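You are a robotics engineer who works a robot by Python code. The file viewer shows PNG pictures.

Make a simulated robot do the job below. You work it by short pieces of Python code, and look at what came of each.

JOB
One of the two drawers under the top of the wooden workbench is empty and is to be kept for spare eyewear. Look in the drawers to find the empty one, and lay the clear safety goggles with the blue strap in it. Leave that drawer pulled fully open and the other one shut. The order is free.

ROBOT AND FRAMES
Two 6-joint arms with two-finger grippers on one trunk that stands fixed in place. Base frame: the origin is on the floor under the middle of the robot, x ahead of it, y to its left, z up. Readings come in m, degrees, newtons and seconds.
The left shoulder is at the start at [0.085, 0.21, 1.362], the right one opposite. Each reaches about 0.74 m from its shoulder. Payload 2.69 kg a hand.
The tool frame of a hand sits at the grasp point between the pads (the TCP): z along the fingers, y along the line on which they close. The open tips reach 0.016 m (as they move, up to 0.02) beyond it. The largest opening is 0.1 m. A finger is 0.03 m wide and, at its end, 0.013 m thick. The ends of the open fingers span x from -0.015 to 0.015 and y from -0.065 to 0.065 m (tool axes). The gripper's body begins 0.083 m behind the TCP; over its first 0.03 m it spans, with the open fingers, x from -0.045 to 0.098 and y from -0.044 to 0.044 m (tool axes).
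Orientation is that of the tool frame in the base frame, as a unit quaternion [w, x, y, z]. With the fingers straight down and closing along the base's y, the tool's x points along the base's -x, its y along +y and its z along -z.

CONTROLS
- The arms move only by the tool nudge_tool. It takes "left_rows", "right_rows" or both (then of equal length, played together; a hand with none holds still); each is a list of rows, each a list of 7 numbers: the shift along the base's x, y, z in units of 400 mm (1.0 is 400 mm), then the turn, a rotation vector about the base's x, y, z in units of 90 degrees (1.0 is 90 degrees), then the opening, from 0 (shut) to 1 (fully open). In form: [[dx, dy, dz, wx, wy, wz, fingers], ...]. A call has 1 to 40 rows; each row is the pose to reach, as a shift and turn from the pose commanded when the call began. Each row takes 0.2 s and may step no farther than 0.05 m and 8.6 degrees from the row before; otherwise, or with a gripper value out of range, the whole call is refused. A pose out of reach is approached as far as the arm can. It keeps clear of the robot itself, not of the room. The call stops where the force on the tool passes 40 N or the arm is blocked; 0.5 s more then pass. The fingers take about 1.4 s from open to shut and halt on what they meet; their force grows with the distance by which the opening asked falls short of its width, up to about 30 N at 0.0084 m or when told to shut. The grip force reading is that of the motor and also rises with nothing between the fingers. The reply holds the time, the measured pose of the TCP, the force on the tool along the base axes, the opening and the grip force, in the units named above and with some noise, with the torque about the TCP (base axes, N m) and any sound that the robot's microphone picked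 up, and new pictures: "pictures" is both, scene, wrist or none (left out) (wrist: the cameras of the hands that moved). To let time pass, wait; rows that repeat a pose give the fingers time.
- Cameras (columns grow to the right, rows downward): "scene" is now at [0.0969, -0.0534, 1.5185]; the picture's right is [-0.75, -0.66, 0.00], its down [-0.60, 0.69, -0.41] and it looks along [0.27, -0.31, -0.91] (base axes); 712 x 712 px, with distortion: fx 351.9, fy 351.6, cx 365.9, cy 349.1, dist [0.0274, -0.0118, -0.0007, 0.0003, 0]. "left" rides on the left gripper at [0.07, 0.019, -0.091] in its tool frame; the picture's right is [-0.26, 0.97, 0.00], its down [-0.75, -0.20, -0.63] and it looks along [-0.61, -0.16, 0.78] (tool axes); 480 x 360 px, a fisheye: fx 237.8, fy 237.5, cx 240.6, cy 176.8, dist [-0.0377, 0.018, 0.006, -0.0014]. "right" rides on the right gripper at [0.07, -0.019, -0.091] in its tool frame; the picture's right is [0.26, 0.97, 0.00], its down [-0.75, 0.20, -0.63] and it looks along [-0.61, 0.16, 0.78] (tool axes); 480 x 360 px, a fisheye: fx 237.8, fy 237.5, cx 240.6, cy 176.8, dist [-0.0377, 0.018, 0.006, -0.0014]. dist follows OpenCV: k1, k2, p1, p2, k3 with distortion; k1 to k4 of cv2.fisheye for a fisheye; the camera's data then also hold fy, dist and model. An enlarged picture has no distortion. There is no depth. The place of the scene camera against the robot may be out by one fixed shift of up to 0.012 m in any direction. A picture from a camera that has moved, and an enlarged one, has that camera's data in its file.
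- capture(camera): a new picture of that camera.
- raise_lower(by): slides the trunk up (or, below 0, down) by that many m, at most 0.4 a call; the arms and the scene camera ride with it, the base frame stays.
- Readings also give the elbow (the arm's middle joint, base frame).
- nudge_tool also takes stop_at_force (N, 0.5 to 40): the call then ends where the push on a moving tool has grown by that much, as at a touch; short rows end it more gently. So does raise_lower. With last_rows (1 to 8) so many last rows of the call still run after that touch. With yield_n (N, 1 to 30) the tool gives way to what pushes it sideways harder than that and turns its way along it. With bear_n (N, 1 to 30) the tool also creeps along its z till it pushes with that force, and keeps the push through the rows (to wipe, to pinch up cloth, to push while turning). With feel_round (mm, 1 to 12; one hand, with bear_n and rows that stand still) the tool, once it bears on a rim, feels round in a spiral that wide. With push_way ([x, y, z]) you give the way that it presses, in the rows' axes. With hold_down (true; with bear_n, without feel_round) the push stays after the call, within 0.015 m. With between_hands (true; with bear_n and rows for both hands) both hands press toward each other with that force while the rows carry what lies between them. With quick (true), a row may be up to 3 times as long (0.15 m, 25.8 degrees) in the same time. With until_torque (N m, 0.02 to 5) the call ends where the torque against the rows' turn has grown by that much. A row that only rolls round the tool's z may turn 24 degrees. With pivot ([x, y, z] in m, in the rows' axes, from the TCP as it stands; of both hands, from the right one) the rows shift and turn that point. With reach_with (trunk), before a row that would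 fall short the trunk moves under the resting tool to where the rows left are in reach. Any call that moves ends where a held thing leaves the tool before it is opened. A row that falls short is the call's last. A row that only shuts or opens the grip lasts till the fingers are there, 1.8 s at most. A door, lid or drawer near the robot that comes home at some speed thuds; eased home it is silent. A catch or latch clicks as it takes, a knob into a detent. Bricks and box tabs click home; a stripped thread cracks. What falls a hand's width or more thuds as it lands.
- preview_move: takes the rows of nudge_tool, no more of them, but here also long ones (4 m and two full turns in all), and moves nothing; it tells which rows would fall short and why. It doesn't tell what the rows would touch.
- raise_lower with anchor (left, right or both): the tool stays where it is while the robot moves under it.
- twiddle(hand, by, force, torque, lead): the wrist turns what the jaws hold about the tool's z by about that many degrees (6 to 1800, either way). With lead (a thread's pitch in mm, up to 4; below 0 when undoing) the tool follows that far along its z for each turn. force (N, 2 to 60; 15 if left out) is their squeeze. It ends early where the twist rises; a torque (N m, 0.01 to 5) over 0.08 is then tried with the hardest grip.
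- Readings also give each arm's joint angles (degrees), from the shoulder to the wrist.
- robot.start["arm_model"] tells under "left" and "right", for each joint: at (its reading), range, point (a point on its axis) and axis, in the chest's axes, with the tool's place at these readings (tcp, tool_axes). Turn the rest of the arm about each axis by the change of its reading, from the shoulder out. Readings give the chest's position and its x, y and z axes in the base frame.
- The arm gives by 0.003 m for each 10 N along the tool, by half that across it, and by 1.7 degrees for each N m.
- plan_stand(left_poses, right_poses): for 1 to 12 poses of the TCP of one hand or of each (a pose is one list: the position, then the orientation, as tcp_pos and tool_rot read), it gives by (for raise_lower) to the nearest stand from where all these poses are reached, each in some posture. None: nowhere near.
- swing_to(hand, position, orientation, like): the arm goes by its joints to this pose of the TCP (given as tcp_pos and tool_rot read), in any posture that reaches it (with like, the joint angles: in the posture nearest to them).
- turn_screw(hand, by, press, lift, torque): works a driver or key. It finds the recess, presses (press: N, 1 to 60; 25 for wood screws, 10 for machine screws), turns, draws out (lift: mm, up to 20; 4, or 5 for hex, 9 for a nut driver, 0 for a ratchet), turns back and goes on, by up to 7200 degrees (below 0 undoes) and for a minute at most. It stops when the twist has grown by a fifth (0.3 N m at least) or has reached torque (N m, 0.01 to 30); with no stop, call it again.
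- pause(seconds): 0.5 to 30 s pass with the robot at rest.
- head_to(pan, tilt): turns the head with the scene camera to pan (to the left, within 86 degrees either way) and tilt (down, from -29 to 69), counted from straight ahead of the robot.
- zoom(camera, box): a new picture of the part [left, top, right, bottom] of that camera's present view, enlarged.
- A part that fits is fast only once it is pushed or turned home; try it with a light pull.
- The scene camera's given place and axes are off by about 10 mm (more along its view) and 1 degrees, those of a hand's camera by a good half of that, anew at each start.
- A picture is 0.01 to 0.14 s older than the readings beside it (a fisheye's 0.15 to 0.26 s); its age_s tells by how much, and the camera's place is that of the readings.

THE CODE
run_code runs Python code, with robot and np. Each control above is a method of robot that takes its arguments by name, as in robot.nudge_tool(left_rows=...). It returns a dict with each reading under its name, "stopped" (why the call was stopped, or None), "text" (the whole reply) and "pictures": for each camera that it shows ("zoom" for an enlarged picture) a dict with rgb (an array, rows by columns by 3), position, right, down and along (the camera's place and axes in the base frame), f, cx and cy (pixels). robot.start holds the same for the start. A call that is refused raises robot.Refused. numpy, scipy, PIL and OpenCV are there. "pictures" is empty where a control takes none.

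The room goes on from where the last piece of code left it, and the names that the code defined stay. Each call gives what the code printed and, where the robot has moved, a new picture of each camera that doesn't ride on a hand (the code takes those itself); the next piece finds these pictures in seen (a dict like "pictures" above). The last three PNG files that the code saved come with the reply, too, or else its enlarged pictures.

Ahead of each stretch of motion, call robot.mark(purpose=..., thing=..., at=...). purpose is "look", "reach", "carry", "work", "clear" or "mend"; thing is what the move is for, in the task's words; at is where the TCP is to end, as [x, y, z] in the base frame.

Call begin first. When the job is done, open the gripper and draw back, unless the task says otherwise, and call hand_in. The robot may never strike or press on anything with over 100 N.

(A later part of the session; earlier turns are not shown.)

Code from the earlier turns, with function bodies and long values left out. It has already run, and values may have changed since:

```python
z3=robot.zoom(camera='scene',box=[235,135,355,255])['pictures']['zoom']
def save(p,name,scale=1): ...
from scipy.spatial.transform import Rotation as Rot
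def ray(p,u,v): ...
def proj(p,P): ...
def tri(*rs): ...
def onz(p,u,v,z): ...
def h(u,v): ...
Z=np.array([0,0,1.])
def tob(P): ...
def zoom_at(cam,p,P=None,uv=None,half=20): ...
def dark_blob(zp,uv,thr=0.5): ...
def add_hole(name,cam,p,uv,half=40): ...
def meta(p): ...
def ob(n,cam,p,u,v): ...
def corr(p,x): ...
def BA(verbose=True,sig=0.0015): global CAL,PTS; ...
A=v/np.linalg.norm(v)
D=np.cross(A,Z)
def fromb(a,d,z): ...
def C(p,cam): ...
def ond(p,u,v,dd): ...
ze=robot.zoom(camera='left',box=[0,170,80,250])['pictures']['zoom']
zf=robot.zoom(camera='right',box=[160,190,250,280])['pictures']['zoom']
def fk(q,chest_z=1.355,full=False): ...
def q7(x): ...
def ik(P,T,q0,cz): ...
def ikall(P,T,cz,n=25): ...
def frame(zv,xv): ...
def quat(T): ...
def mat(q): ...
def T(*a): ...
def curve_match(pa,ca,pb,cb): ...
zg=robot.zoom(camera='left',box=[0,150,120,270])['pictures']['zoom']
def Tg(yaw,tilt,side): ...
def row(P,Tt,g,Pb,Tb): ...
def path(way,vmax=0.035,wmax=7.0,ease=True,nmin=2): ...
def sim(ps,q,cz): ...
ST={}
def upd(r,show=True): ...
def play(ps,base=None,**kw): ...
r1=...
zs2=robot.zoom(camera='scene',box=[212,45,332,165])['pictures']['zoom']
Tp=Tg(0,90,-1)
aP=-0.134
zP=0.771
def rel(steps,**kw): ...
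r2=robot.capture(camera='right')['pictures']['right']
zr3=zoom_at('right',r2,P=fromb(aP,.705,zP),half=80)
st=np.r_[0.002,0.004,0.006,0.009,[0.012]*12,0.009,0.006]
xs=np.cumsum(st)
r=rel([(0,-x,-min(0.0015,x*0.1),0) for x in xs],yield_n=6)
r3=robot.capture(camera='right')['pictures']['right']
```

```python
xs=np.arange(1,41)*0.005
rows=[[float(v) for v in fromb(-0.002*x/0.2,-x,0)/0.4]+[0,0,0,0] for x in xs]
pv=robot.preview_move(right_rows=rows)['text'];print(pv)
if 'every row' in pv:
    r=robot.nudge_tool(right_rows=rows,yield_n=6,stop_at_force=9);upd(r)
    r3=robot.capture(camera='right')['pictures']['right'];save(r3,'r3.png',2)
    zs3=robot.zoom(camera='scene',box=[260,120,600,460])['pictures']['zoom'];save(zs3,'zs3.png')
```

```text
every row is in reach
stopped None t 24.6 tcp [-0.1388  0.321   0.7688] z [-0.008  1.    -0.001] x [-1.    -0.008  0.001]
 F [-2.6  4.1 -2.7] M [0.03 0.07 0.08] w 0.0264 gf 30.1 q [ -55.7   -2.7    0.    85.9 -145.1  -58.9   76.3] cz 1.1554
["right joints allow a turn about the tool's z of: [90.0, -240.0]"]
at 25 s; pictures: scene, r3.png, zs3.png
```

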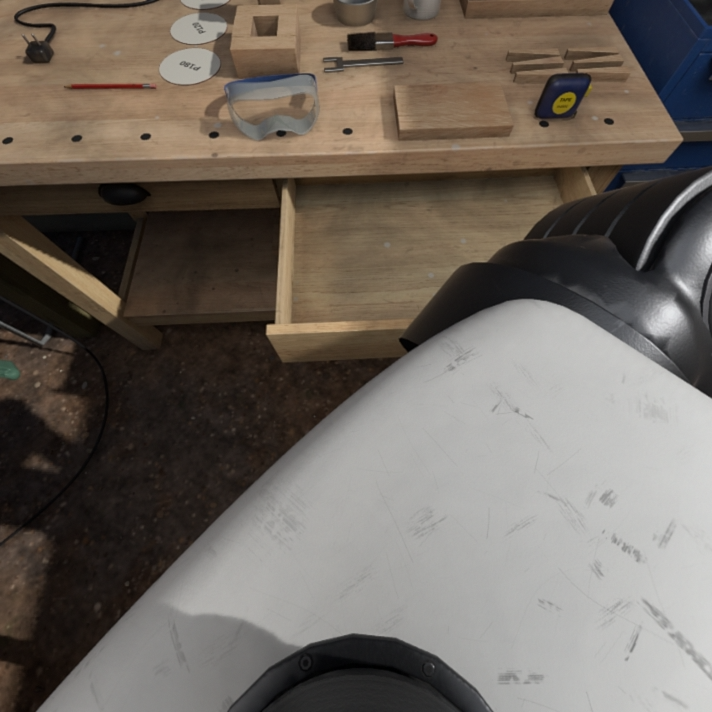

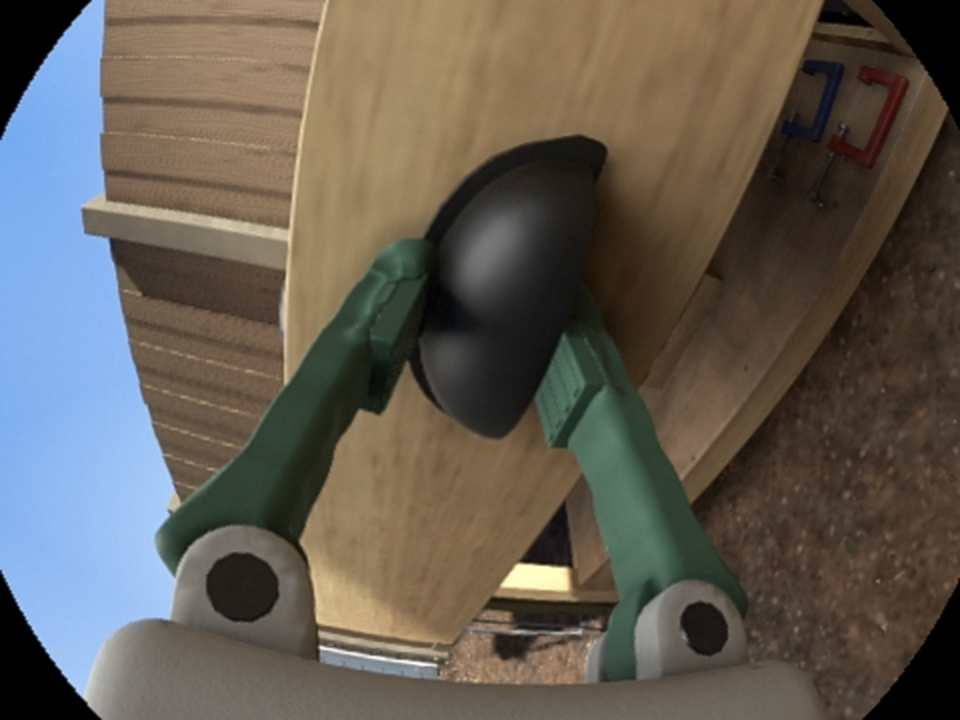

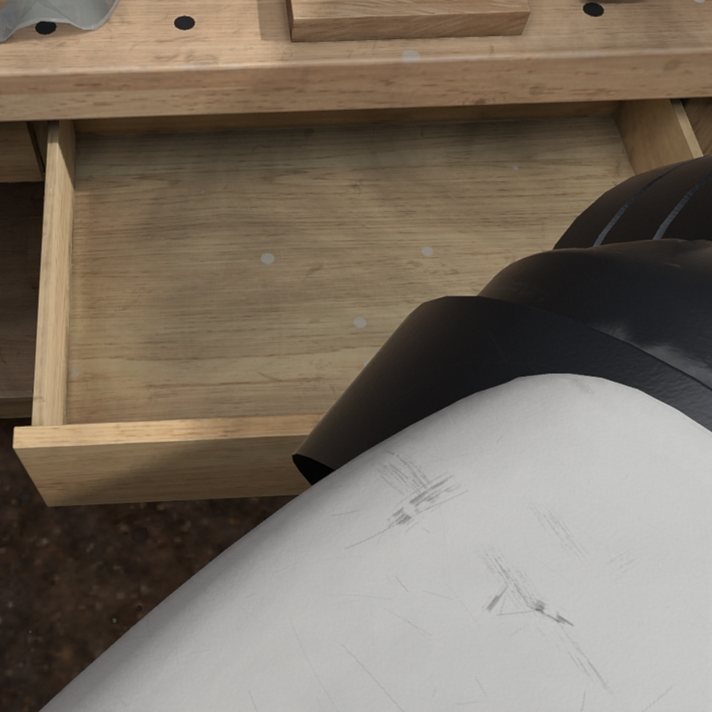

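```python
c=C(zs3,'scene')
print('front top corners',tob(onz(c,13,449,0.83)),tob(onz(c,15,427,0.83)))
print('front bottom corner',tob(ond(c,49,506,0.3417)),'top',tob(ond(c,13,449,0.3417)))
for z in (0.72,0.73,0.74):
    print(z,'floor back L,R',tob(onz(c,76,136,z)),tob(onz(c,613,114,z)),'floor side',tob(onz(c,66,420,z)))
print('side top',tob(onz(c,32,425,0.815)),tob(onz(c,50,425,0.815)),tob(onz(c,49,122,0.815)),tob(onz(c,61,122,0.815)),tob(onz(c,669,100,0.815)),tob(onz(c,681,100,0.815)))
xs=np.arange(1,15)*0.01
rows=[[float(v) for v in fromb(-0.012*x,-x,0)/0.4]+[0,0,0,0] for x in xs]
print(robot.preview_move(right_rows=rows)['text'])
q=sim([(ST['P']-x*D,ST['T'],0) for x in xs],ST['q'],ST['cz'])
```

```text
front top corners [0.1741 0.3401 0.83  ] [0.1738 0.358  0.83  ]
front bottom corner [0.1731 0.3417 0.7132] top [0.175  0.3417 0.8268]
0.72 floor back L,R [0.1614 0.7728 0.72  ] [-0.4334  0.7775  0.72  ] floor side [0.1599 0.4219 0.72  ]
0.73 floor back L,R [0.1593 0.7615 0.73  ] [-0.4255  0.7661  0.73  ] floor side [0.1578 0.4165 0.73  ]
0.74 floor back L,R [0.1571 0.7501 0.74  ] [-0.4176  0.7547  0.74  ] floor side [0.1557 0.411  0.74  ]
side top [0.1654 0.3671 0.815 ] [0.1518 0.3665 0.815 ] [0.1666 0.6839 0.815 ] [0.1555 0.6834 0.815 ] [-0.4161  0.6845  0.815 ] [-0.4274  0.684   0.815 ]
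right hand would fall short: row 3, 4, 5, 6, 7, 8, 9, 10, 11, 12, 13, 14 (row 3: the arm would meet the robot's body; short by 0.008 m and 0.0 degrees; no clear posture reaches the last pose from here; with reach_with the robot looks for a place from which the rows are in reach)
[-0.139  0.311  0.769] [ -57.   -4.    0.   85. -147.  -60.   77.] 0.0 elb [-0.22  0.01  0.97] wr [-0.14  0.11  0.77]
[-0.139  0.301  0.769] [ -58.   -5.    0.   85. -148.  -61.   79.] 0.0 elb [-0.22  0.    0.97] wr [-0.14  0.1   0.77]
[-0.139  0.291  0.769] [ -59.   -6.    0.   84. -150.  -62.   80.] 0.0 elb [-0.22 -0.    0.98] wr [-0.14  0.09  0.77]
[-0.139  0.281  0.769] [ -60.   -7.    0.   83. -151.  -63.   81.] 0.0 elb [-0.21 -0.01  0.98] wr [-0.14  0.08  0.77]
[-0.139  0.271  0.769] [ -61.   -8.    0.   83. -153.  -65.   82.] 0.0 elb [-0.21 -0.01  0.98] wr [-0.14  0.07  0.77]
[-0.139  0.261  0.769] [ -62.   -9.    0.   82. -154.  -66.   83.] 0.0 elb [-0.21 -0.02  0.99] wr [-0.14  0.06  0.77]
[-0.139  0.251  0.769] [ -62.  -10.    0.   81. -156.  -67.   84.] 0.0 elb [-0.2  -0.02  0.99] wr [-0.14  0.05  0.77]
[-0.139  0.241  0.769] [ -63.  -10.    0.   80. -157.  -69.   85.] 0.0 elb [-0.2  -0.03  0.99] wr [-0.14  0.04  0.77]
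[-0.139  0.231  0.769] [ -64.  -11.    0.   79. -158.  -71.   86.] 0.0 elb [-0.2  -0.03  1.  ] wr [-0.14  0.03  0.77]
[-0.139  0.221  0.769] [ -65.  -12.    0.   78. -159.  -72.   87.] 0.0 elb [-0.2  -0.03  1.  ] wr [-0.14  0.02  0.77]
[-0.139  0.211  0.769] [ -65.  -13.    0.   76. -160.  -74.   88.] 0.0 elb [-0.19 -0.03  1.  ] wr [-0.14  0.01  0.77]
[-0.139  0.201  0.769] [ -66.  -13.    0.   75. -161.  -76.   89.] 0.0 elb [-0.19 -0.04  1.  ] wr [-0.14 -0.    0.77]
[-0.139  0.191  0.769] [ -66.  -14.    0.   73. -162.  -78.   89.] 0.9 elb [-0.19 -0.04  1.  ] wr [-0.14 -0.01  0.77]
[-0.139  0.181  0.769] [ -66.  -14.    0.   70. -162.  -81.   90.] 1.9 elb [-0.19 -0.04  1.  ] wr [-0.14 -0.02  0.77]
at 25 s; pictures: scene
```

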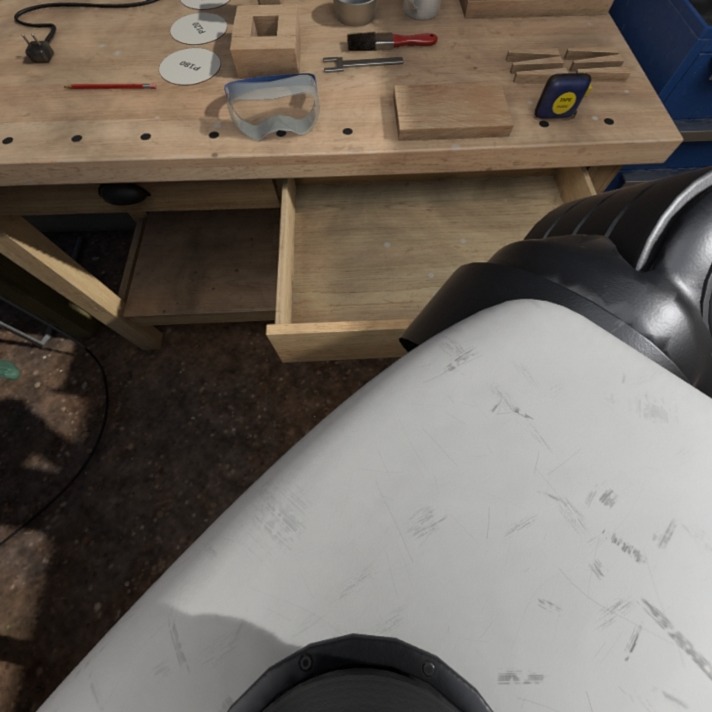

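```python
def yawed(Tt,deg): return Rot.from_rotvec(Z*np.radians(deg)).as_matrix()@Tt
for yaw in (-5,0,3,6,12,25):
    xs=np.arange(1,25)*0.005
    rows=[[float(v) for v in row(ST['P']-x*D,yawed(ST['T'],yaw),0,ST['P'],ST['T'])] for x in xs]
    t=robot.preview_move(right_rows=rows)['text'];print(yaw,t[t.find('('):][:100] if '(' in t else t)
```

```text
-5 (row 2: the arm would meet the robot's body; short by 0.007 m and 2.0 degrees; no clear posture reac
0 (row 5: the arm would meet the robot's body; short by 0.005 m and 0.0 degrees; no clear posture reac
3 (row 9: the arm would meet the robot's body; short by 0.008 m and 0.0 degrees; no clear posture reac
6 (row 12: the arm would meet the robot's body; short by 0.006 m and 0.0 degrees; no clear posture rea
12 (row 17: joint 1, 4 at its end (1 is at the shoulder); short by 0.004 m and 0.0 degrees; no clear po
25 (row 7: joint 4 at its end (1 is at the shoulder); short by 0.007 m and 0.0 degrees; no clear postur
at 25 s; pictures: scene
```

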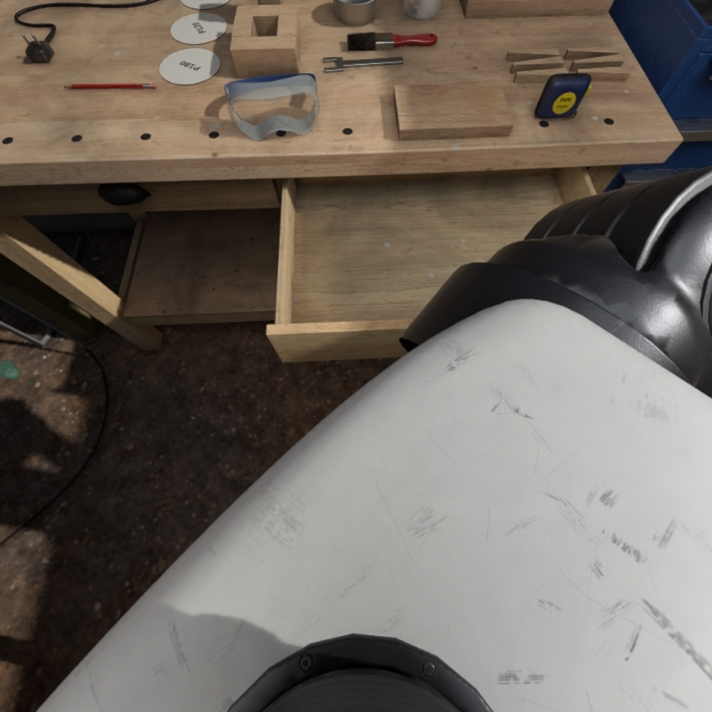

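```python
robot.mark(purpose='work',thing='right drawer',at=[float(x) for x in fromb(-.14,.29,.768)])
xs=np.arange(1,13)*0.004
rows=[[float(v) for v in row(ST['P']-x*D-0.03*x*A,yawed(ST['T'],max(0,(x-0.012)/0.036*5.3)),0,ST['P'],ST['T'])] for x in xs]
pv=robot.preview_move(right_rows=rows)['text'];print(pv)
if 'every row' in pv:
    r=robot.nudge_tool(right_rows=rows,stop_at_force=8);upd(r)
    r3=robot.capture(camera='right')['pictures']['right'];save(r3,'r3.png',2)
    zs4=robot.zoom(camera='scene',box=[260,120,600,460])['pictures']['zoom'];save(zs4,'zs4.png')
    l2=robot.capture(camera='left')['pictures']['left'];save(l2,'l2.png',2)
```

```text
every row is in reach
stopped stopped in row 4 (right hand): the force on the tool changed by as much as was asked; the commanded pose now lies on the row's line, as far along as the tool got t 25.9 tcp [-0.139   0.3152  0.7694] z [-0.008  1.    -0.001] x [-1.    -0.008  0.001]
 F [-2.4  3.  -1.7] M [0.08 0.08 0.1 ] w 0.0264 gf 30.0 q [ -56.4   -3.4    0.    85.6 -146.2  -59.6   77.1] cz 1.1554
["right joints allow a turn about the tool's z of: [90.0, -250.0]", "stopped in row 4 (right hand): the force on the tool changed by as much as was asked; the commanded pose now lies on the row's line, as far along as the tool got"]
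at 26 s; pictures: scene, r3.png, zs4.png, l2.png
```

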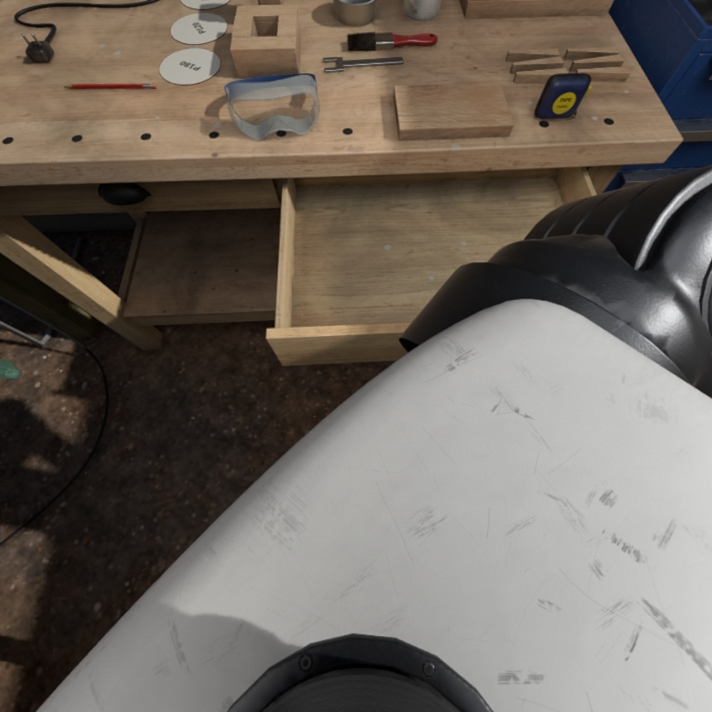

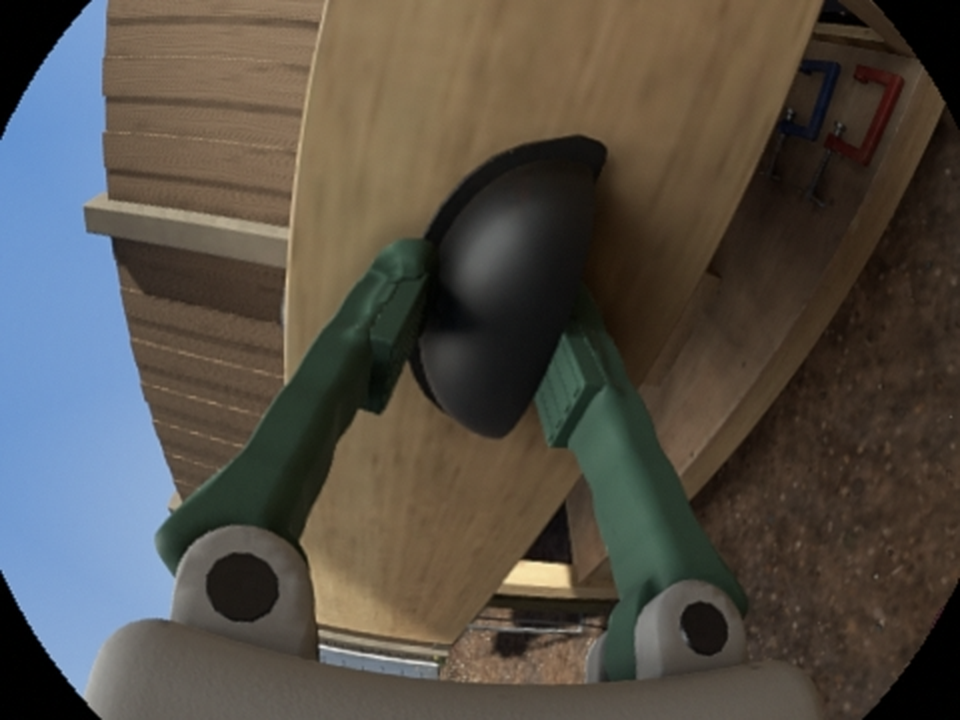

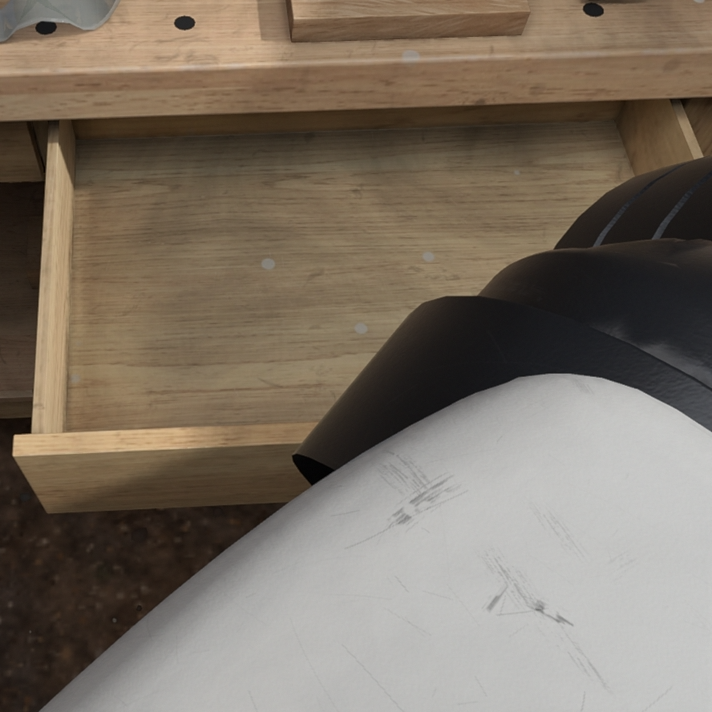

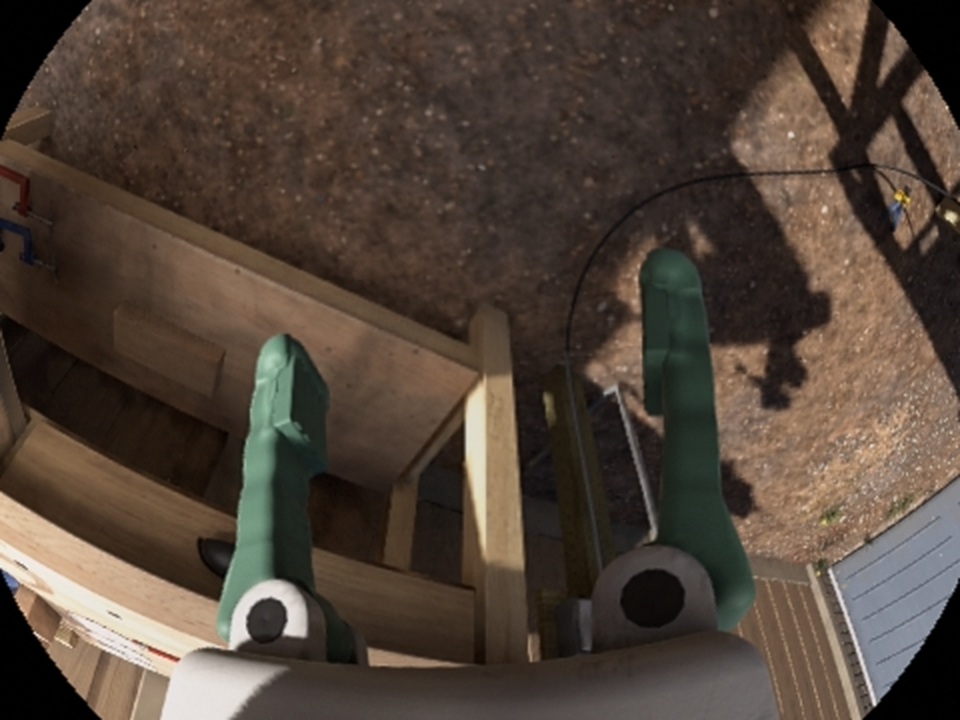

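```python
PG=fromb(.160,.727,.937)
cs2=C(zs2,'scene');c3=C(z3,'scene');cf=C(zf,'right');ce=C(ze,'left');cg=C(zg,'left')
zt=0.880
print('bottom front',tob(onz(cs2,282,562,zt)),tob(onz(cs2,545,526,zt)),'back',tob(onz(cs2,270,472,zt)),tob(onz(cs2,515,439,zt)))
print('top back');curve_match(c3,[(200,293),(270,296),(350,290),(430,269),(490,249)],cs2,[(110,228),(150,224),(250,225),(340,219),(420,205),(500,186),(560,178)])
for z in (0.945,0.95,0.955,0.96):
    print(z,'back',tob(onz(c3,350,290,z)),tob(onz(cs2,345,219,z)),tob(onz(cf,*h(510,539),z)),'front',tob(onz(c3,360,373,z)),tob(onz(cs2,362,321,z)),tob(onz(cf,*h(640,450),z)))
print('sides',tob(onz(cs2,96,340,0.915)),tob(onz(cs2,641,340,0.915)))
print('strap back',tob(onz(c3,350,237,zt)),tob(onz(cs2,350,253,zt)))
way=[(ST['P'],ST['T'],0.55),(fromb(-.168,.278,.774),Tg(0,90,-1),0.55),(fromb(-.175,.280,.89),Tg(0,72,-1),0.6),(fromb(-.15,.44,.96),Tg(0,40,-1),0.7)]
ps=path(way,vmax=0.03);q=sim(ps,ST['q'],ST['cz'])
print(robot.preview_move(right_rows=[[float(v) for v in row(P,Tt,g,ST['P'],ST['T'])] for P,Tt,g in ps])['text'])
```

```text
bottom front [0.1957 0.7042 0.88  ] [0.1167 0.7167 0.88  ] back [0.2023 0.7456 0.88  ] [0.1269 0.7576 0.88  ]
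top back
   (200, 293) [0.2142 0.7412 0.9536] 0.0001 51
   (270, 296) [0.1882 0.7363 0.9555] 0.0001 96
   (350, 290) [0.159  0.7373 0.956 ] 0.0001 155
   (430, 269) [0.1303 0.7485 0.9544] 0.0 222
   (490, 249) [0.109  0.7634 0.9495] 0.0 280
0.945 back [0.1614 0.75   0.945 ] [0.164  0.7564 0.945 ] [0.1459 0.753  0.945 ] front [0.1564 0.7083 0.945 ] [0.1566 0.7103 0.945 ] [0.1341 0.714  0.945 ]
0.95 back [0.1603 0.7442 0.95  ] [0.1622 0.7474 0.95  ] [0.1401 0.7482 0.95  ] front [0.1554 0.7029 0.95  ] [0.155 0.702 0.95 ] [0.1286 0.71   0.95  ]
0.955 back [0.1592 0.7385 0.955 ] [0.1605 0.7385 0.955 ] [0.1344 0.7434 0.955 ] front [0.1543 0.6975 0.955 ] [0.1533 0.6936 0.955 ] [0.1231 0.706  0.955 ]
0.96 back [0.1581 0.7328 0.96  ] [0.1587 0.7295 0.96  ] [0.1287 0.7387 0.96  ] front [0.1532 0.6922 0.96  ] [0.1517 0.6853 0.96  ] [0.1176 0.702  0.96  ]
sides [0.2446 0.7549 0.915 ] [0.0834 0.7474 0.915 ]
strap back [0.1768 0.8552 0.88  ] [0.1839 0.8541 0.88  ]
[-0.145  0.307  0.77 ] [ -57.   -3.    0.   85. -147.  -61.   78.] 0.0 elb [-0.23  0.01  0.97] wr [-0.14  0.1   0.77]
[-0.157  0.291  0.771] [ -60.   -3.    0.   84. -148.  -63.   81.] 0.0 elb [-0.23 -0.    0.98] wr [-0.16  0.09  0.77]
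[-0.17   0.278  0.786] [ -65.   -3.    0.   88. -149.  -61.   84.] 0.0 elb [-0.24 -0.01  1.  ] wr [-0.17  0.07  0.79]
[-0.173  0.278  0.815] [ -66.   -3.    0.   92. -147.  -59.   82.] 24.0 elb [-0.24 -0.02  1.01] wr [-0.17  0.08  0.8 ]
[-0.174  0.279  0.844] [ -66.   -2.    0.   96. -145.  -57.   78.] 52.1 elb [-0.24 -0.02  1.01] wr [-0.16  0.1   0.81]
[-0.175  0.279  0.874] [ -66.   -3.    0.  103. -139.  -51.   71.] 80.1 elb [-0.24 -0.02  1.01] wr [-0.15  0.12  0.83]
[-0.175  0.283  0.9  ] [-66. -23.   0. 144. -36. -26. -54.] 94.9 elb [-0.14 -0.05  1.  ] wr [-0.15  0.19  0.98]
[-0.172  0.301  0.921] [-66. -23.   0. 144. -39. -25. -50.] 81.0 elb [-0.14 -0.05  1.  ] wr [-0.15  0.19  0.98]
[-0.169  0.326  0.936] [-66. -23.   0. 144. -42. -24. -49.] 71.6 elb [-0.14 -0.05  1.  ] wr [-0.15  0.19  0.98]
[-0.165  0.353  0.946] [-66. -14.   0. 144. -44. -27. -40.] 71.5 elb [-0.19 -0.04  1.  ] wr [-0.16  0.2   0.99]
[-0.16   0.382  0.953] [-66.   5.   0. 144. -43. -34. -25.] 76.5 elb [-0.27  0.    1.01] wr [-0.18  0.22  1.  ]
[-0.155  0.41   0.958] [-66.  32.   0. 144. -37. -45.  -5.] 80.5 elb [-0.36  0.1   1.06] wr [-0.2   0.27  1.02]
[-0.152  0.43   0.96 ] [-66.  53.   0. 144. -30. -53.   9.] 79.6 elb [-0.39  0.18  1.1 ] wr [-0.19  0.3   1.03]
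[-0.15  0.44  0.96] [-66.  62.   0. 144. -26. -56.  16.] 78.0 elb [-0.39  0.22  1.12] wr [-0.19  0.32  1.04]
right hand would fall short: row 4, 5, 6, 7, 8, 9, 10, 11, 12, 13, 14 (row 4: joint 1 at its end (1 is at the shoulder); short by 0.024 m and 3.0 degrees; the last pose is in reach with the trunk moved by 0.15 m; with reach_with the robot looks for a place from which the rows are in reach)
at 26 s; pictures: scene
```

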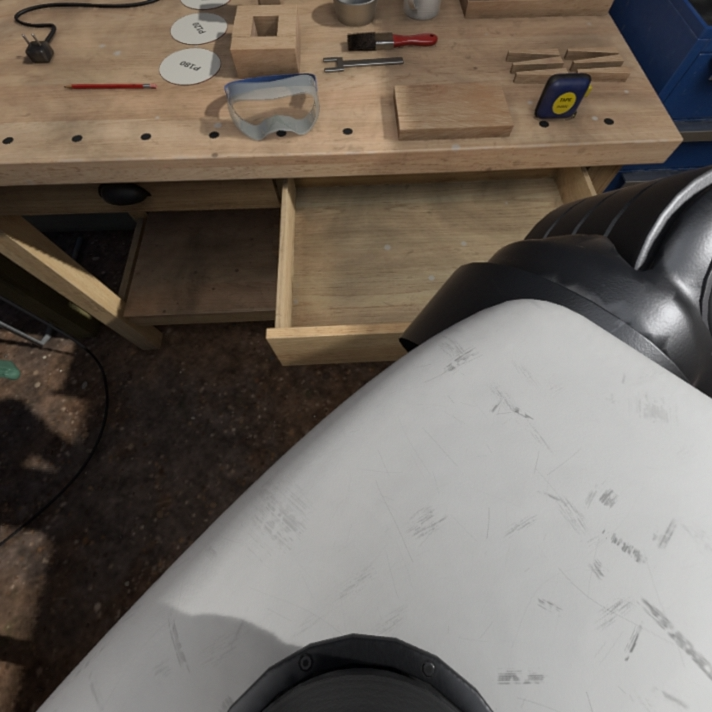

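```python
PG=fromb(.157,.722,.942)
for cz in (1.22,1.25,1.27,1.29,1.31):
    for tilt in (12,14,16,18,20,22,24):
        q,e=ik(PG,Tg(8.5,tilt,-1),[55,30,0,43,15,-85,-58],cz)
        if e<0.3 and q[3]>24: print(cz,tilt,q.round(0));break
cz=1.155+0.11
Pa=fromb(-.165,.279,.778)
qa,e=ik(Pa,Tg(0,90,-1),ST['q'],1.155);print(qa,e)
for W2 in [(fromb(-.15,.47,.93),Tg(-10,45,-1),0.7),(fromb(-.2,.47,.93),Tg(-20,45,-1),0.7)]:
    way=[(Pa+0.11*Z,Tg(0,90,-1),0.55),(fromb(-.165,.37,.905),Tg(0,85,-1),0.6),W2,(fromb(.08,.66,1.02),Tg(6,22,-1),0.8),(fromb(.152,.69,1.02),Tg(8.5,18,-1),0.8),(PG,Tg(8.5,18,-1),0.8)]
    q=sim(path(way,vmax=0.035),qa,cz);print()
```

```text
1.22 14 [ 62.  26.   0.  32.  14. -84. -59.]
1.25 16 [ 59.  24.   0.  31.  13. -78. -58.]
1.27 18 [ 56.  23.   0.  31.  11. -74. -57.]
1.29 20 [ 55.  22.   0.  30.   9. -69. -56.]
1.31 22 [ 54.  21.   0.  26.   7. -62. -55.]
[ -62.5682   -3.2868    0.       84.7782 -149.4279  -63.807    83.3298] 3.9110707574197325e-13
[-0.165  0.29   0.89 ] [ -62.   -2.    0.   86. -148.  -62.   82.] 0.0 elb [-0.24 -0.    1.1 ] wr [-0.17  0.09  0.89]
[-0.165  0.314  0.894] [ -61.    0.    0.   90. -144.  -58.   79.] 0.0 elb [-0.25  0.    1.1 ] wr [-0.17  0.11  0.9 ]
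[-0.165  0.347  0.9  ] [ -59.    4.    0.   94. -136.  -51.   73.] 0.0 elb [-0.26  0.02  1.09] wr [-0.17  0.14  0.91]
[-0.165  0.38   0.907] [ -57.    8.    0.   99. -125.  -44.   64.] 0.0 elb [-0.27  0.04  1.09] wr [-0.16  0.18  0.93]
[-0.164  0.402  0.912] [ -57.    8.    0.  105. -110.  -36.   50.] 0.0 elb [-0.27  0.04  1.09] wr [-0.16  0.2   0.96]
[-0.162  0.416  0.915] [-55.   6.   0. 111. -90. -32.  29.] 0.0 elb [-0.26  0.04  1.08] wr [-0.15  0.22  0.98]
[-0.16   0.427  0.918] [-53.   3.   0. 119. -65. -33.   1.] 0.0 elb [-0.24  0.04  1.07] wr [-0.14  0.24  1.01]
[-0.158  0.438  0.921] [-48.   2.   0. 127. -44. -44. -22.] 0.0 elb [-0.23  0.05  1.05] wr [-0.14  0.27  1.03]
[-0.154  0.452  0.925] [-43.   6.   0. 133. -32. -60. -31.] 0.0 elb [-0.24  0.08  1.04] wr [-0.13  0.3   1.05]
[-0.148  0.475  0.932] [-36.  17.   0. 136. -20. -77. -30.] 0.0 elb [-0.26  0.14  1.03] wr [-0.12  0.34  1.08]
[-0.133  0.503  0.944] [-28.  27.   0. 137.  -9. -88. -28.] 0.0 elb [-0.27  0.21  1.03] wr [-0.11  0.37  1.1 ]
[-0.112  0.526  0.957] [-21.  34.   0. 137.  -0. -96. -26.] 0.0 elb [-0.27  0.26  1.04] wr [-0.09  0.41  1.12]
[-0.088  0.548  0.969] [ -14.   38.    0.  135.    8. -101.  -25.] 0.0 elb [-0.25  0.3   1.04] wr [-0.07  0.43  1.14]
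[-0.064  0.568  0.981] [  -6.   41.    0.  132.   14. -105.  -26.] 0.0 elb [-0.23  0.33  1.05] wr [-0.05  0.46  1.16]
[-0.038  0.587  0.992] [   1.   41.    0.  127.   18. -108.  -29.] 0.0 elb [-0.2   0.36  1.05] wr [-0.03  0.49  1.17]
[-0.011  0.605  1.002] [   9.   40.    0.  122.   20. -110.  -32.] 0.0 elb [-0.17  0.38  1.05] wr [-0.01  0.51  1.18]
[0.017 0.623 1.011] [  17.   38.    0.  115.   20. -112.  -36.] 0.0 elb [-0.14  0.4   1.06] wr [0.01 0.53 1.19]
[0.045 0.641 1.017] [  24.   35.    0.  107.   20. -112.  -40.] 0.0 elb [-0.1   0.41  1.06] wr [0.04 0.56 1.2 ]
[0.075 0.657 1.02 ] [  31.   32.    0.   97.   18. -111.  -44.] 0.0 elb [-0.07  0.42  1.08] wr [0.07 0.58 1.21]
[0.106 0.67  1.02 ] [  38.   29.    0.   86.   16. -108.  -48.] 0.0 elb [-0.03  0.43  1.09] wr [0.1  0.6  1.21]
[0.139 0.681 1.02 ] [  45.   26.    0.   74.   14. -105.  -51.] 0.0 elb [0.   0.43 1.11] wr [0.13 0.62 1.21]
[0.155 0.701 1.008] [ 51.  25.   0.  60.  13. -97. -53.] 0.0 elb [0.02 0.44 1.13] wr [0.15 0.64 1.2 ]
[0.157 0.713 0.976] [ 52.  24.   0.  49.  12. -87. -55.] 0.0 elb [0.03 0.44 1.14] wr [0.15 0.65 1.17]
[0.157 0.719 0.953] [ 54.  24.   0.  39.  11. -80. -56.] 0.0 elb [0.04 0.44 1.14] wr [0.15 0.66 1.15]
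[0.157 0.722 0.942] [ 56.  23.   0.  33.  11. -75. -57.] 0.0 elb [0.05 0.44 1.15] wr [0.15 0.66 1.14]

[-0.165  0.29   0.89 ] [ -62.   -2.    0.   86. -148.  -62.   82.] 0.0 elb [-0.24 -0.    1.1 ] wr [-0.17  0.08  0.89]
[-0.165  0.313  0.894] [ -61.    0.    0.   90. -144.  -58.   79.] 0.0 elb [-0.25  0.    1.1 ] wr [-0.17  0.11  0.9 ]
[-0.165  0.346  0.9  ] [ -59.    4.    0.   94. -136.  -52.   73.] 0.0 elb [-0.26  0.02  1.09] wr [-0.17  0.14  0.91]
[-0.165  0.379  0.907] [ -57.    7.    0.   99. -126.  -45.   65.] 0.0 elb [-0.27  0.04  1.09] wr [-0.16  0.18  0.93]
[-0.17   0.4    0.912] [ -57.    9.    0.  105. -110.  -38.   51.] 0.0 elb [-0.27  0.04  1.09] wr [-0.16  0.2   0.96]
[-0.176  0.413  0.915] [-56.   8.   0. 110. -93. -35.  35.] 0.0 elb [-0.27  0.04  1.09] wr [-0.16  0.22  0.98]
[-0.182  0.424  0.917] [-54.   6.   0. 116. -72. -36.  14.] 0.0 elb [-0.26  0.04  1.08] wr [-0.15  0.24  1.  ]
[-0.188  0.434  0.92 ] [-51.   6.   0. 122. -53. -44.  -5.] 0.0 elb [-0.25  0.05  1.07] wr [-0.15  0.26  1.02]
[-0.194  0.444  0.922] [-48.  10.   0. 128. -39. -56. -14.] 0.0 elb [-0.26  0.07  1.06] wr [-0.15  0.28  1.04]
[-0.199  0.459  0.927] [-44.  18.   0. 133. -27. -70. -15.] 0.0 elb [-0.29  0.12  1.06] wr [-0.15  0.31  1.06]
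[-0.196  0.487  0.936] [-39.  32.   0. 135. -13. -82. -12.] 0.0 elb [-0.31  0.18  1.07] wr [-0.15  0.36  1.09]
[-0.176  0.511  0.949] [-34.  41.   0. 136.  -3. -89. -11.] 0.0 elb [-0.32  0.23  1.08] wr [-0.13  0.39  1.11]
[-0.152  0.532  0.96 ] [-28.  46.   0. 136.   6. -94. -11.] 0.0 elb [-0.31  0.27  1.08] wr [-0.12  0.42  1.13]
[-0.126  0.55   0.971] [-21.  48.   0. 135.  12. -98. -13.] 0.0 elb [-0.3   0.31  1.08] wr [-0.1   0.44  1.14]
[-0.099  0.567  0.981] [ -13.   49.    0.  133.   17. -101.  -17.] 0.0 elb [-0.27  0.33  1.08] wr [-0.08  0.46  1.15]
[-0.071  0.583  0.991] [  -5.   47.    0.  130.   20. -105.  -21.] 0.0 elb [-0.24  0.35  1.07] wr [-0.06  0.48  1.17]
[-0.042  0.598  0.999] [   3.   45.    0.  126.   22. -108.  -26.] 0.0 elb [-0.21  0.37  1.06] wr [-0.03  0.5   1.18]
[-0.013  0.614  1.007] [  10.   42.    0.  120.   22. -111.  -31.] 0.0 elb [-0.17  0.39  1.06] wr [-0.01  0.52  1.19]
[0.016 0.629 1.013] [  18.   38.    0.  113.   21. -112.  -36.] 0.0 elb [-0.14  0.4   1.06] wr [0.02 0.54 1.2 ]
[0.046 0.643 1.018] [  25.   35.    0.  106.   20. -112.  -40.] 0.0 elb [-0.1   0.41  1.07] wr [0.04 0.56 1.21]
[0.076 0.658 1.02 ] [  32.   32.    0.   96.   18. -111.  -45.] 0.0 elb [-0.07  0.42  1.08] wr [0.07 0.58 1.21]
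[0.108 0.67  1.02 ] [  38.   29.    0.   86.   16. -108.  -48.] 0.0 elb [-0.03  0.43  1.09] wr [0.1  0.6  1.21]
[0.14  0.681 1.02 ] [  45.   26.    0.   73.   14. -105.  -51.] 0.0 elb [0.   0.43 1.11] wr [0.13 0.62 1.21]
[0.155 0.701 1.007] [ 51.  25.   0.  59.  12. -96. -54.] 0.0 elb [0.02 0.44 1.13] wr [0.15 0.64 1.2 ]
[0.157 0.713 0.975] [ 52.  24.   0.  49.  12. -87. -55.] 0.0 elb [0.03 0.44 1.14] wr [0.15 0.65 1.17]
[0.157 0.719 0.953] [ 54.  24.   0.  39.  11. -80. -56.] 0.0 elb [0.04 0.44 1.14] wr [0.15 0.66 1.15]
[0.157 0.722 0.942] [ 56.  23.   0.  33.  11. -75. -57.] 0.0 elb [0.05 0.44 1.15] wr [0.15 0.66 1.14]
at 26 s; pictures: none, as the robot has not moved
```

```python
def camat(P,Tt):
    p=meta(r1);p['position']=P+Tt@np.array([0.07,-0.019,-0.091])
    p['right']=Tt@np.array([0.259,0.966,0]);p['down']=Tt@np.array([-0.75,0.2,-0.63]);p['along']=Tt@np.array([-0.609,0.163,0.776]);return p
def ang(T1,T2): return np.degrees(Rot.from_matrix(T1@T2.T).magnitude())
tg=[fromb(a,d,.73) for a,d in [(-.42,.36),(-.42,.45),(-.40,.55),(-.3,.36),(-.1,.36)]]
Ta=Tg(0,90,-1);Tb=Tg(8.5,18,-1);Ps=Pa+0.11*Z;Pe=fromb(.152,.69,1.02)
rng=np.random.default_rng(1);res=[]
for i in range(30000):
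    P=fromb(rng.uniform(-.2,.1),rng.uniform(.45,.66),rng.uniform(.92,1.03))
    rv=rng.normal(size=3)*0.4
    Tt=Rot.from_rotvec(rv).as_matrix()@Tg(0,40,-1);cp=camat(P,Tt)
    uv=np.array([proj(cp,t) for t in tg])
    if uv[:,1].min()<4 or np.hypot(uv[:,0]-240,uv[:,1]-178).max()>255 or uv[:,0].max()>476: continue
    cost=ang(Ta,Tt)+ang(Tt,Tb)+200*(np.linalg.norm(P-Ps)+np.linalg.norm(P-Pe))
    res.append((cost,P,Tt))
res.sort(key=lambda x:x[0]);print(len(res),'direct',ang(Ta,Tb)+200*np.linalg.norm(Ps-Pe))
good=[]
for cst,P,Tt in res[:60]:
    q,e=ik(P,Tt,[-20,34,0,130,0,-90,-26],1.265)
    if e<0.3: good.append((P,Tt));print(len(good)-1,round(cst),tob(P).round(2),'z',tob(Tt[:,2]).round(2),'x',tob(Tt[:,0]).round(2),round(ang(Ta,Tt)),round(ang(Tt,Tb)),q.round(0))
    if len(good)>11: break
```

```text
1738 direct 179.54635412224783
0 205 [-0.09  0.45  0.96] z [-0.39  0.69 -0.61] x [-0.85 -0.01  0.53] 56 40 [-18. -14.   0. 128. -58. -81. -76.]
1 206 [-0.09  0.46  1.03] z [-0.39  0.7  -0.6 ] x [-0.89 -0.1   0.45] 52 40 [ -7. -10.   0. 141. -59. -98. -84.]
2 207 [-0.11  0.47  0.97] z [-0.36  0.64 -0.68] x [-0.86  0.07  0.51] 59 36 [-17.  -0.   0. 135. -43. -96. -78.]
3 208 [-0.11  0.47  0.97] z [-0.46  0.65 -0.6 ] x [-0.86 -0.17  0.48] 55 41 [-14.  -4.   0. 129. -54. -93. -66.]
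4 209 [0.   0.46 0.98] z [-0.33  0.62 -0.71] x [-0.81  0.2   0.55] 64 37 [ -0. -20.   0. 124. -61. -94. -93.]
5 209 [-0.16  0.45  0.93] z [-0.29  0.69 -0.66] x [-0.87  0.1   0.49] 56 37 [-35.   5.   0. 132. -36. -76. -66.]
6 209 [-0.03  0.48  1.01] z [-0.47  0.7  -0.55] x [-0.83 -0.14  0.54] 54 45 [ -0. -14.   0. 122. -69. -92. -76.]
7 209 [-0.13  0.46  0.98] z [-0.28  0.67 -0.69] x [-0.85  0.17  0.5 ] 59 36 [-24.   4.   0. 142. -35. -95. -81.]
8 210 [-0.02  0.47  1.01] z [-0.49  0.6  -0.63] x [-0.84 -0.16  0.52] 59 41 [   7.  -13.    0.  120.  -68. -104.  -76.]
9 210 [-0.02  0.49  0.97] z [-0.36  0.64 -0.67] x [-0.8   0.15  0.58] 63 39 [ -1. -10.   0. 121. -56. -96. -87.]
10 211 [-0.11  0.5   0.95] z [-0.31  0.58 -0.75] x [-0.85  0.19  0.49] 65 32 [ -15.   13.    0.  132.  -27. -104.  -74.]
11 211 [-0.12  0.45  0.99] z [-0.31  0.73 -0.61] x [-0.83  0.1   0.55] 55 42 [-23.  -6.   0. 141. -47. -85. -86.]
at 26 s; pictures: none, as the robot has not moved
```

```python
Pa=fromb(-.165,.279,.778)
robot.mark(purpose='clear',thing='right drawer pull',at=[float(x) for x in Pa+0.11*Z])
ps=[(ST['P'],ST['T'],0.55)]+path([(ST['P'],ST['T'],0.55),(Pa,Tg(0,90,-1),0.6)],vmax=0.025)
pv=robot.preview_move(right_rows=[[float(v) for v in row(P,Tt,g,ST['P'],ST['T'])] for P,Tt,g in ps])['text'];print(pv)
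if 'every row' in pv:
    r=play(ps)
    r4=robot.capture(camera='right')['pictures']['right'];save(r4,'r4.png',2)
```

```text
every row is in reach
stopped None t 28.5 tcp [-0.1648  0.2789  0.7779] z [ 0.004  1.    -0.001] x [-1.     0.004  0.001]
 F [-0.4  0.2  0.7] M [-0.01  0.04  0.  ] w 0.0592 gf 0.0 q [ -62.6   -3.5    0.    85.  -149.9  -63.6   83.3] cz 1.1552
["right joints allow a turn about the tool's z of: [90.0, -250.0]"]
at 29 s; pictures: scene, r4.png
```

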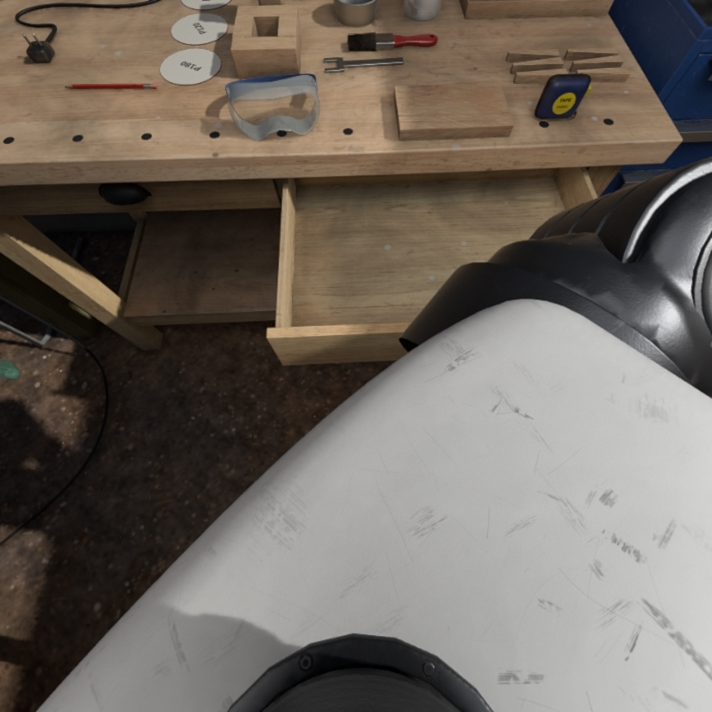

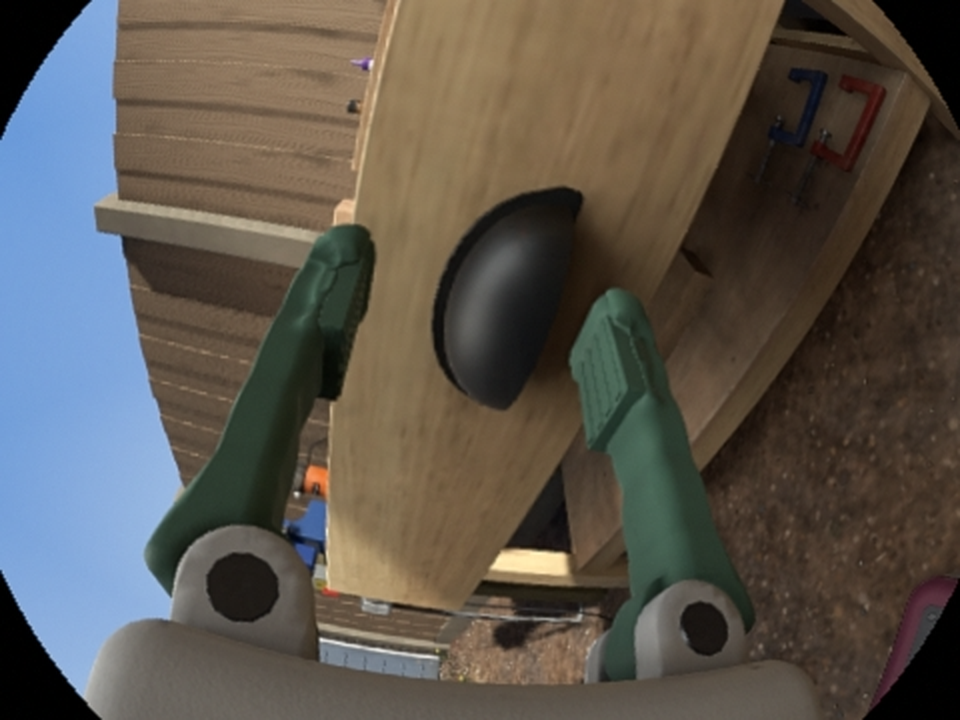

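```python
r=robot.raise_lower(by=0.11);upd(r)
Tv=frame(fromb(-0.36,0.66,-0.66),fromb(-0.86,0.03,0.50));Pv=fromb(-.12,.48,.95)
print([proj(camat(Pv,Tv),t).round() for t in tg],tob(camat(Pv,Tv)['position']))
way=[(ST['P'],ST['T'],0.6),(fromb(-.16,.375,.905),Tg(0,86,-1),0.6),(Pv,Tv,0.75)]
ps=path(way,vmax=0.035);q=sim(ps,ST['q'],ST['cz'])
print(robot.preview_move(right_rows=[[float(v) for v in row(P,Tt,g,ST['P'],ST['T'])] for P,Tt,g in ps])['text'])
```

```text
stopped None t 30.4 tcp [-0.164   0.2784  0.8884] z [ 0.004  1.    -0.001] x [-1.     0.004  0.001]
 F [ 1.3  0.3 -0.7] M [-0.01  0.02  0.01] w 0.0592 gf 0.1 q [ -62.5   -3.5    0.    84.9 -149.8  -63.7   83.3] cz 1.2658
[array([466.,  75.]), array([420.,  44.]), array([362.,  23.]), array([441., 134.]), array([363., 252.])] [-0.1411  0.4364  1.0558]
[-0.164  0.29   0.89 ] [ -62.   -2.    0.   86. -148.  -62.   82.] 0.0 elb [-0.24 -0.    1.1 ] wr [-0.16  0.08  0.89]
[-0.163  0.313  0.894] [ -60.   -0.    0.   89. -144.  -58.   79.] 0.0 elb [-0.25  0.01  1.1 ] wr [-0.16  0.11  0.9 ]
[-0.162  0.347  0.899] [ -58.    3.    0.   93. -137.  -52.   74.] 0.0 elb [-0.26  0.02  1.09] wr [-0.16  0.14  0.91]
[-0.159  0.38   0.906] [ -56.    7.    0.   97. -128.  -46.   65.] 0.0 elb [-0.27  0.04  1.09] wr [-0.16  0.18  0.92]
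[-0.155  0.412  0.916] [ -54.    9.    0.  103. -113.  -39.   49.] 0.0 elb [-0.27  0.05  1.08] wr [-0.15  0.21  0.95]
[-0.149  0.436  0.923] [-51.   8.   0. 109. -94. -35.  24.] 0.0 elb [-0.26  0.06  1.07] wr [-0.14  0.24  0.98]
[-0.144  0.451  0.929] [-47.   4.   0. 115. -73. -36.  -5.] 0.0 elb [-0.24  0.06  1.05] wr [-0.13  0.26  1.  ]
[-0.139  0.462  0.934] [-43.   1.   0. 122. -57. -44. -29.] 0.0 elb [-0.22  0.07  1.04] wr [-0.11  0.28  1.02]
[-0.135  0.47   0.938] [-37.   1.   0. 126. -48. -55. -46.] 0.0 elb [-0.2   0.08  1.02] wr [-0.1   0.3   1.04]
[-0.13   0.476  0.942] [-31.   1.   0. 129. -44. -68. -56.] 0.0 elb [-0.19  0.11  1.01] wr [-0.08  0.31  1.06]
[-0.125  0.479  0.946] [-26.   2.   0. 130. -42. -80. -64.] 0.0 elb [-0.17  0.13  0.99] wr [-0.06  0.33  1.07]
[-0.122  0.48   0.949] [-21.   3.   0. 131. -41. -87. -69.] 0.0 elb [-0.16  0.15  0.99] wr [-0.05  0.34  1.08]
[-0.12  0.48  0.95] [-20.   3.   0. 130. -41. -91. -70.] 0.0 elb [-0.16  0.16  0.99] wr [-0.05  0.34  1.09]
every row is in reach
at 30 s; pictures: scene
```

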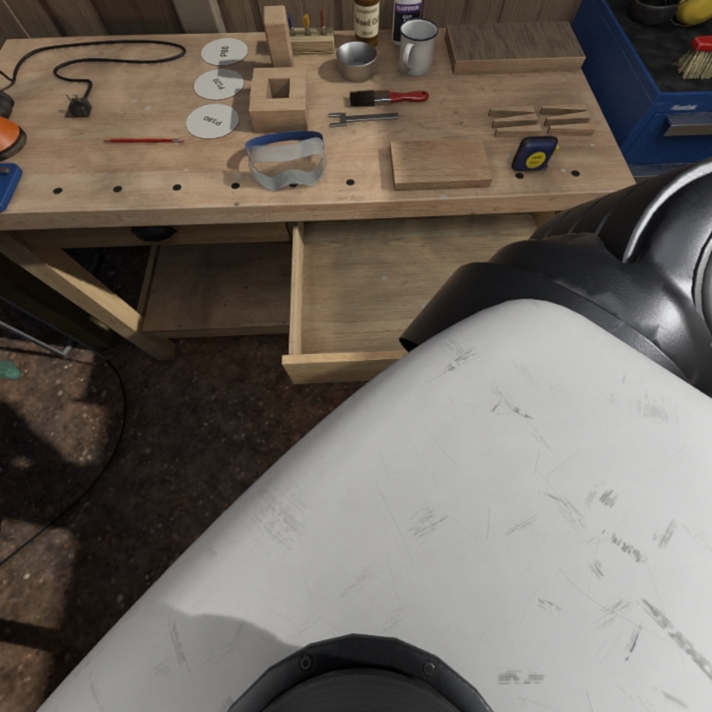

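```python
robot.mark(purpose='reach',thing='safety goggles',at=[float(x) for x in PG])
r=play(ps)
r5=robot.capture(camera='right')['pictures']['right'];save(r5,'r5.png',2)
zr5=robot.zoom(camera='right',box=[300,10,470,180])['pictures']['zoom'];save(zr5,'zr5.png',2)
```

```text
stopped None t 33.7 tcp [-0.1192  0.4796  0.9505] z [-0.356  0.662 -0.66 ] x [-0.864  0.036  0.502]
 F [ 0.4 -0.2  0.1] M [0.01 0.04 0.04] w 0.0741 gf 0.2 q [-19.5   2.6   0.  130.6 -41.4 -90.8 -71.1] cz 1.2658
["right joints allow a turn about the tool's z of: [240.0, -100.0]"]
at 34 s; pictures: scene, r5.png, zr5.png
```

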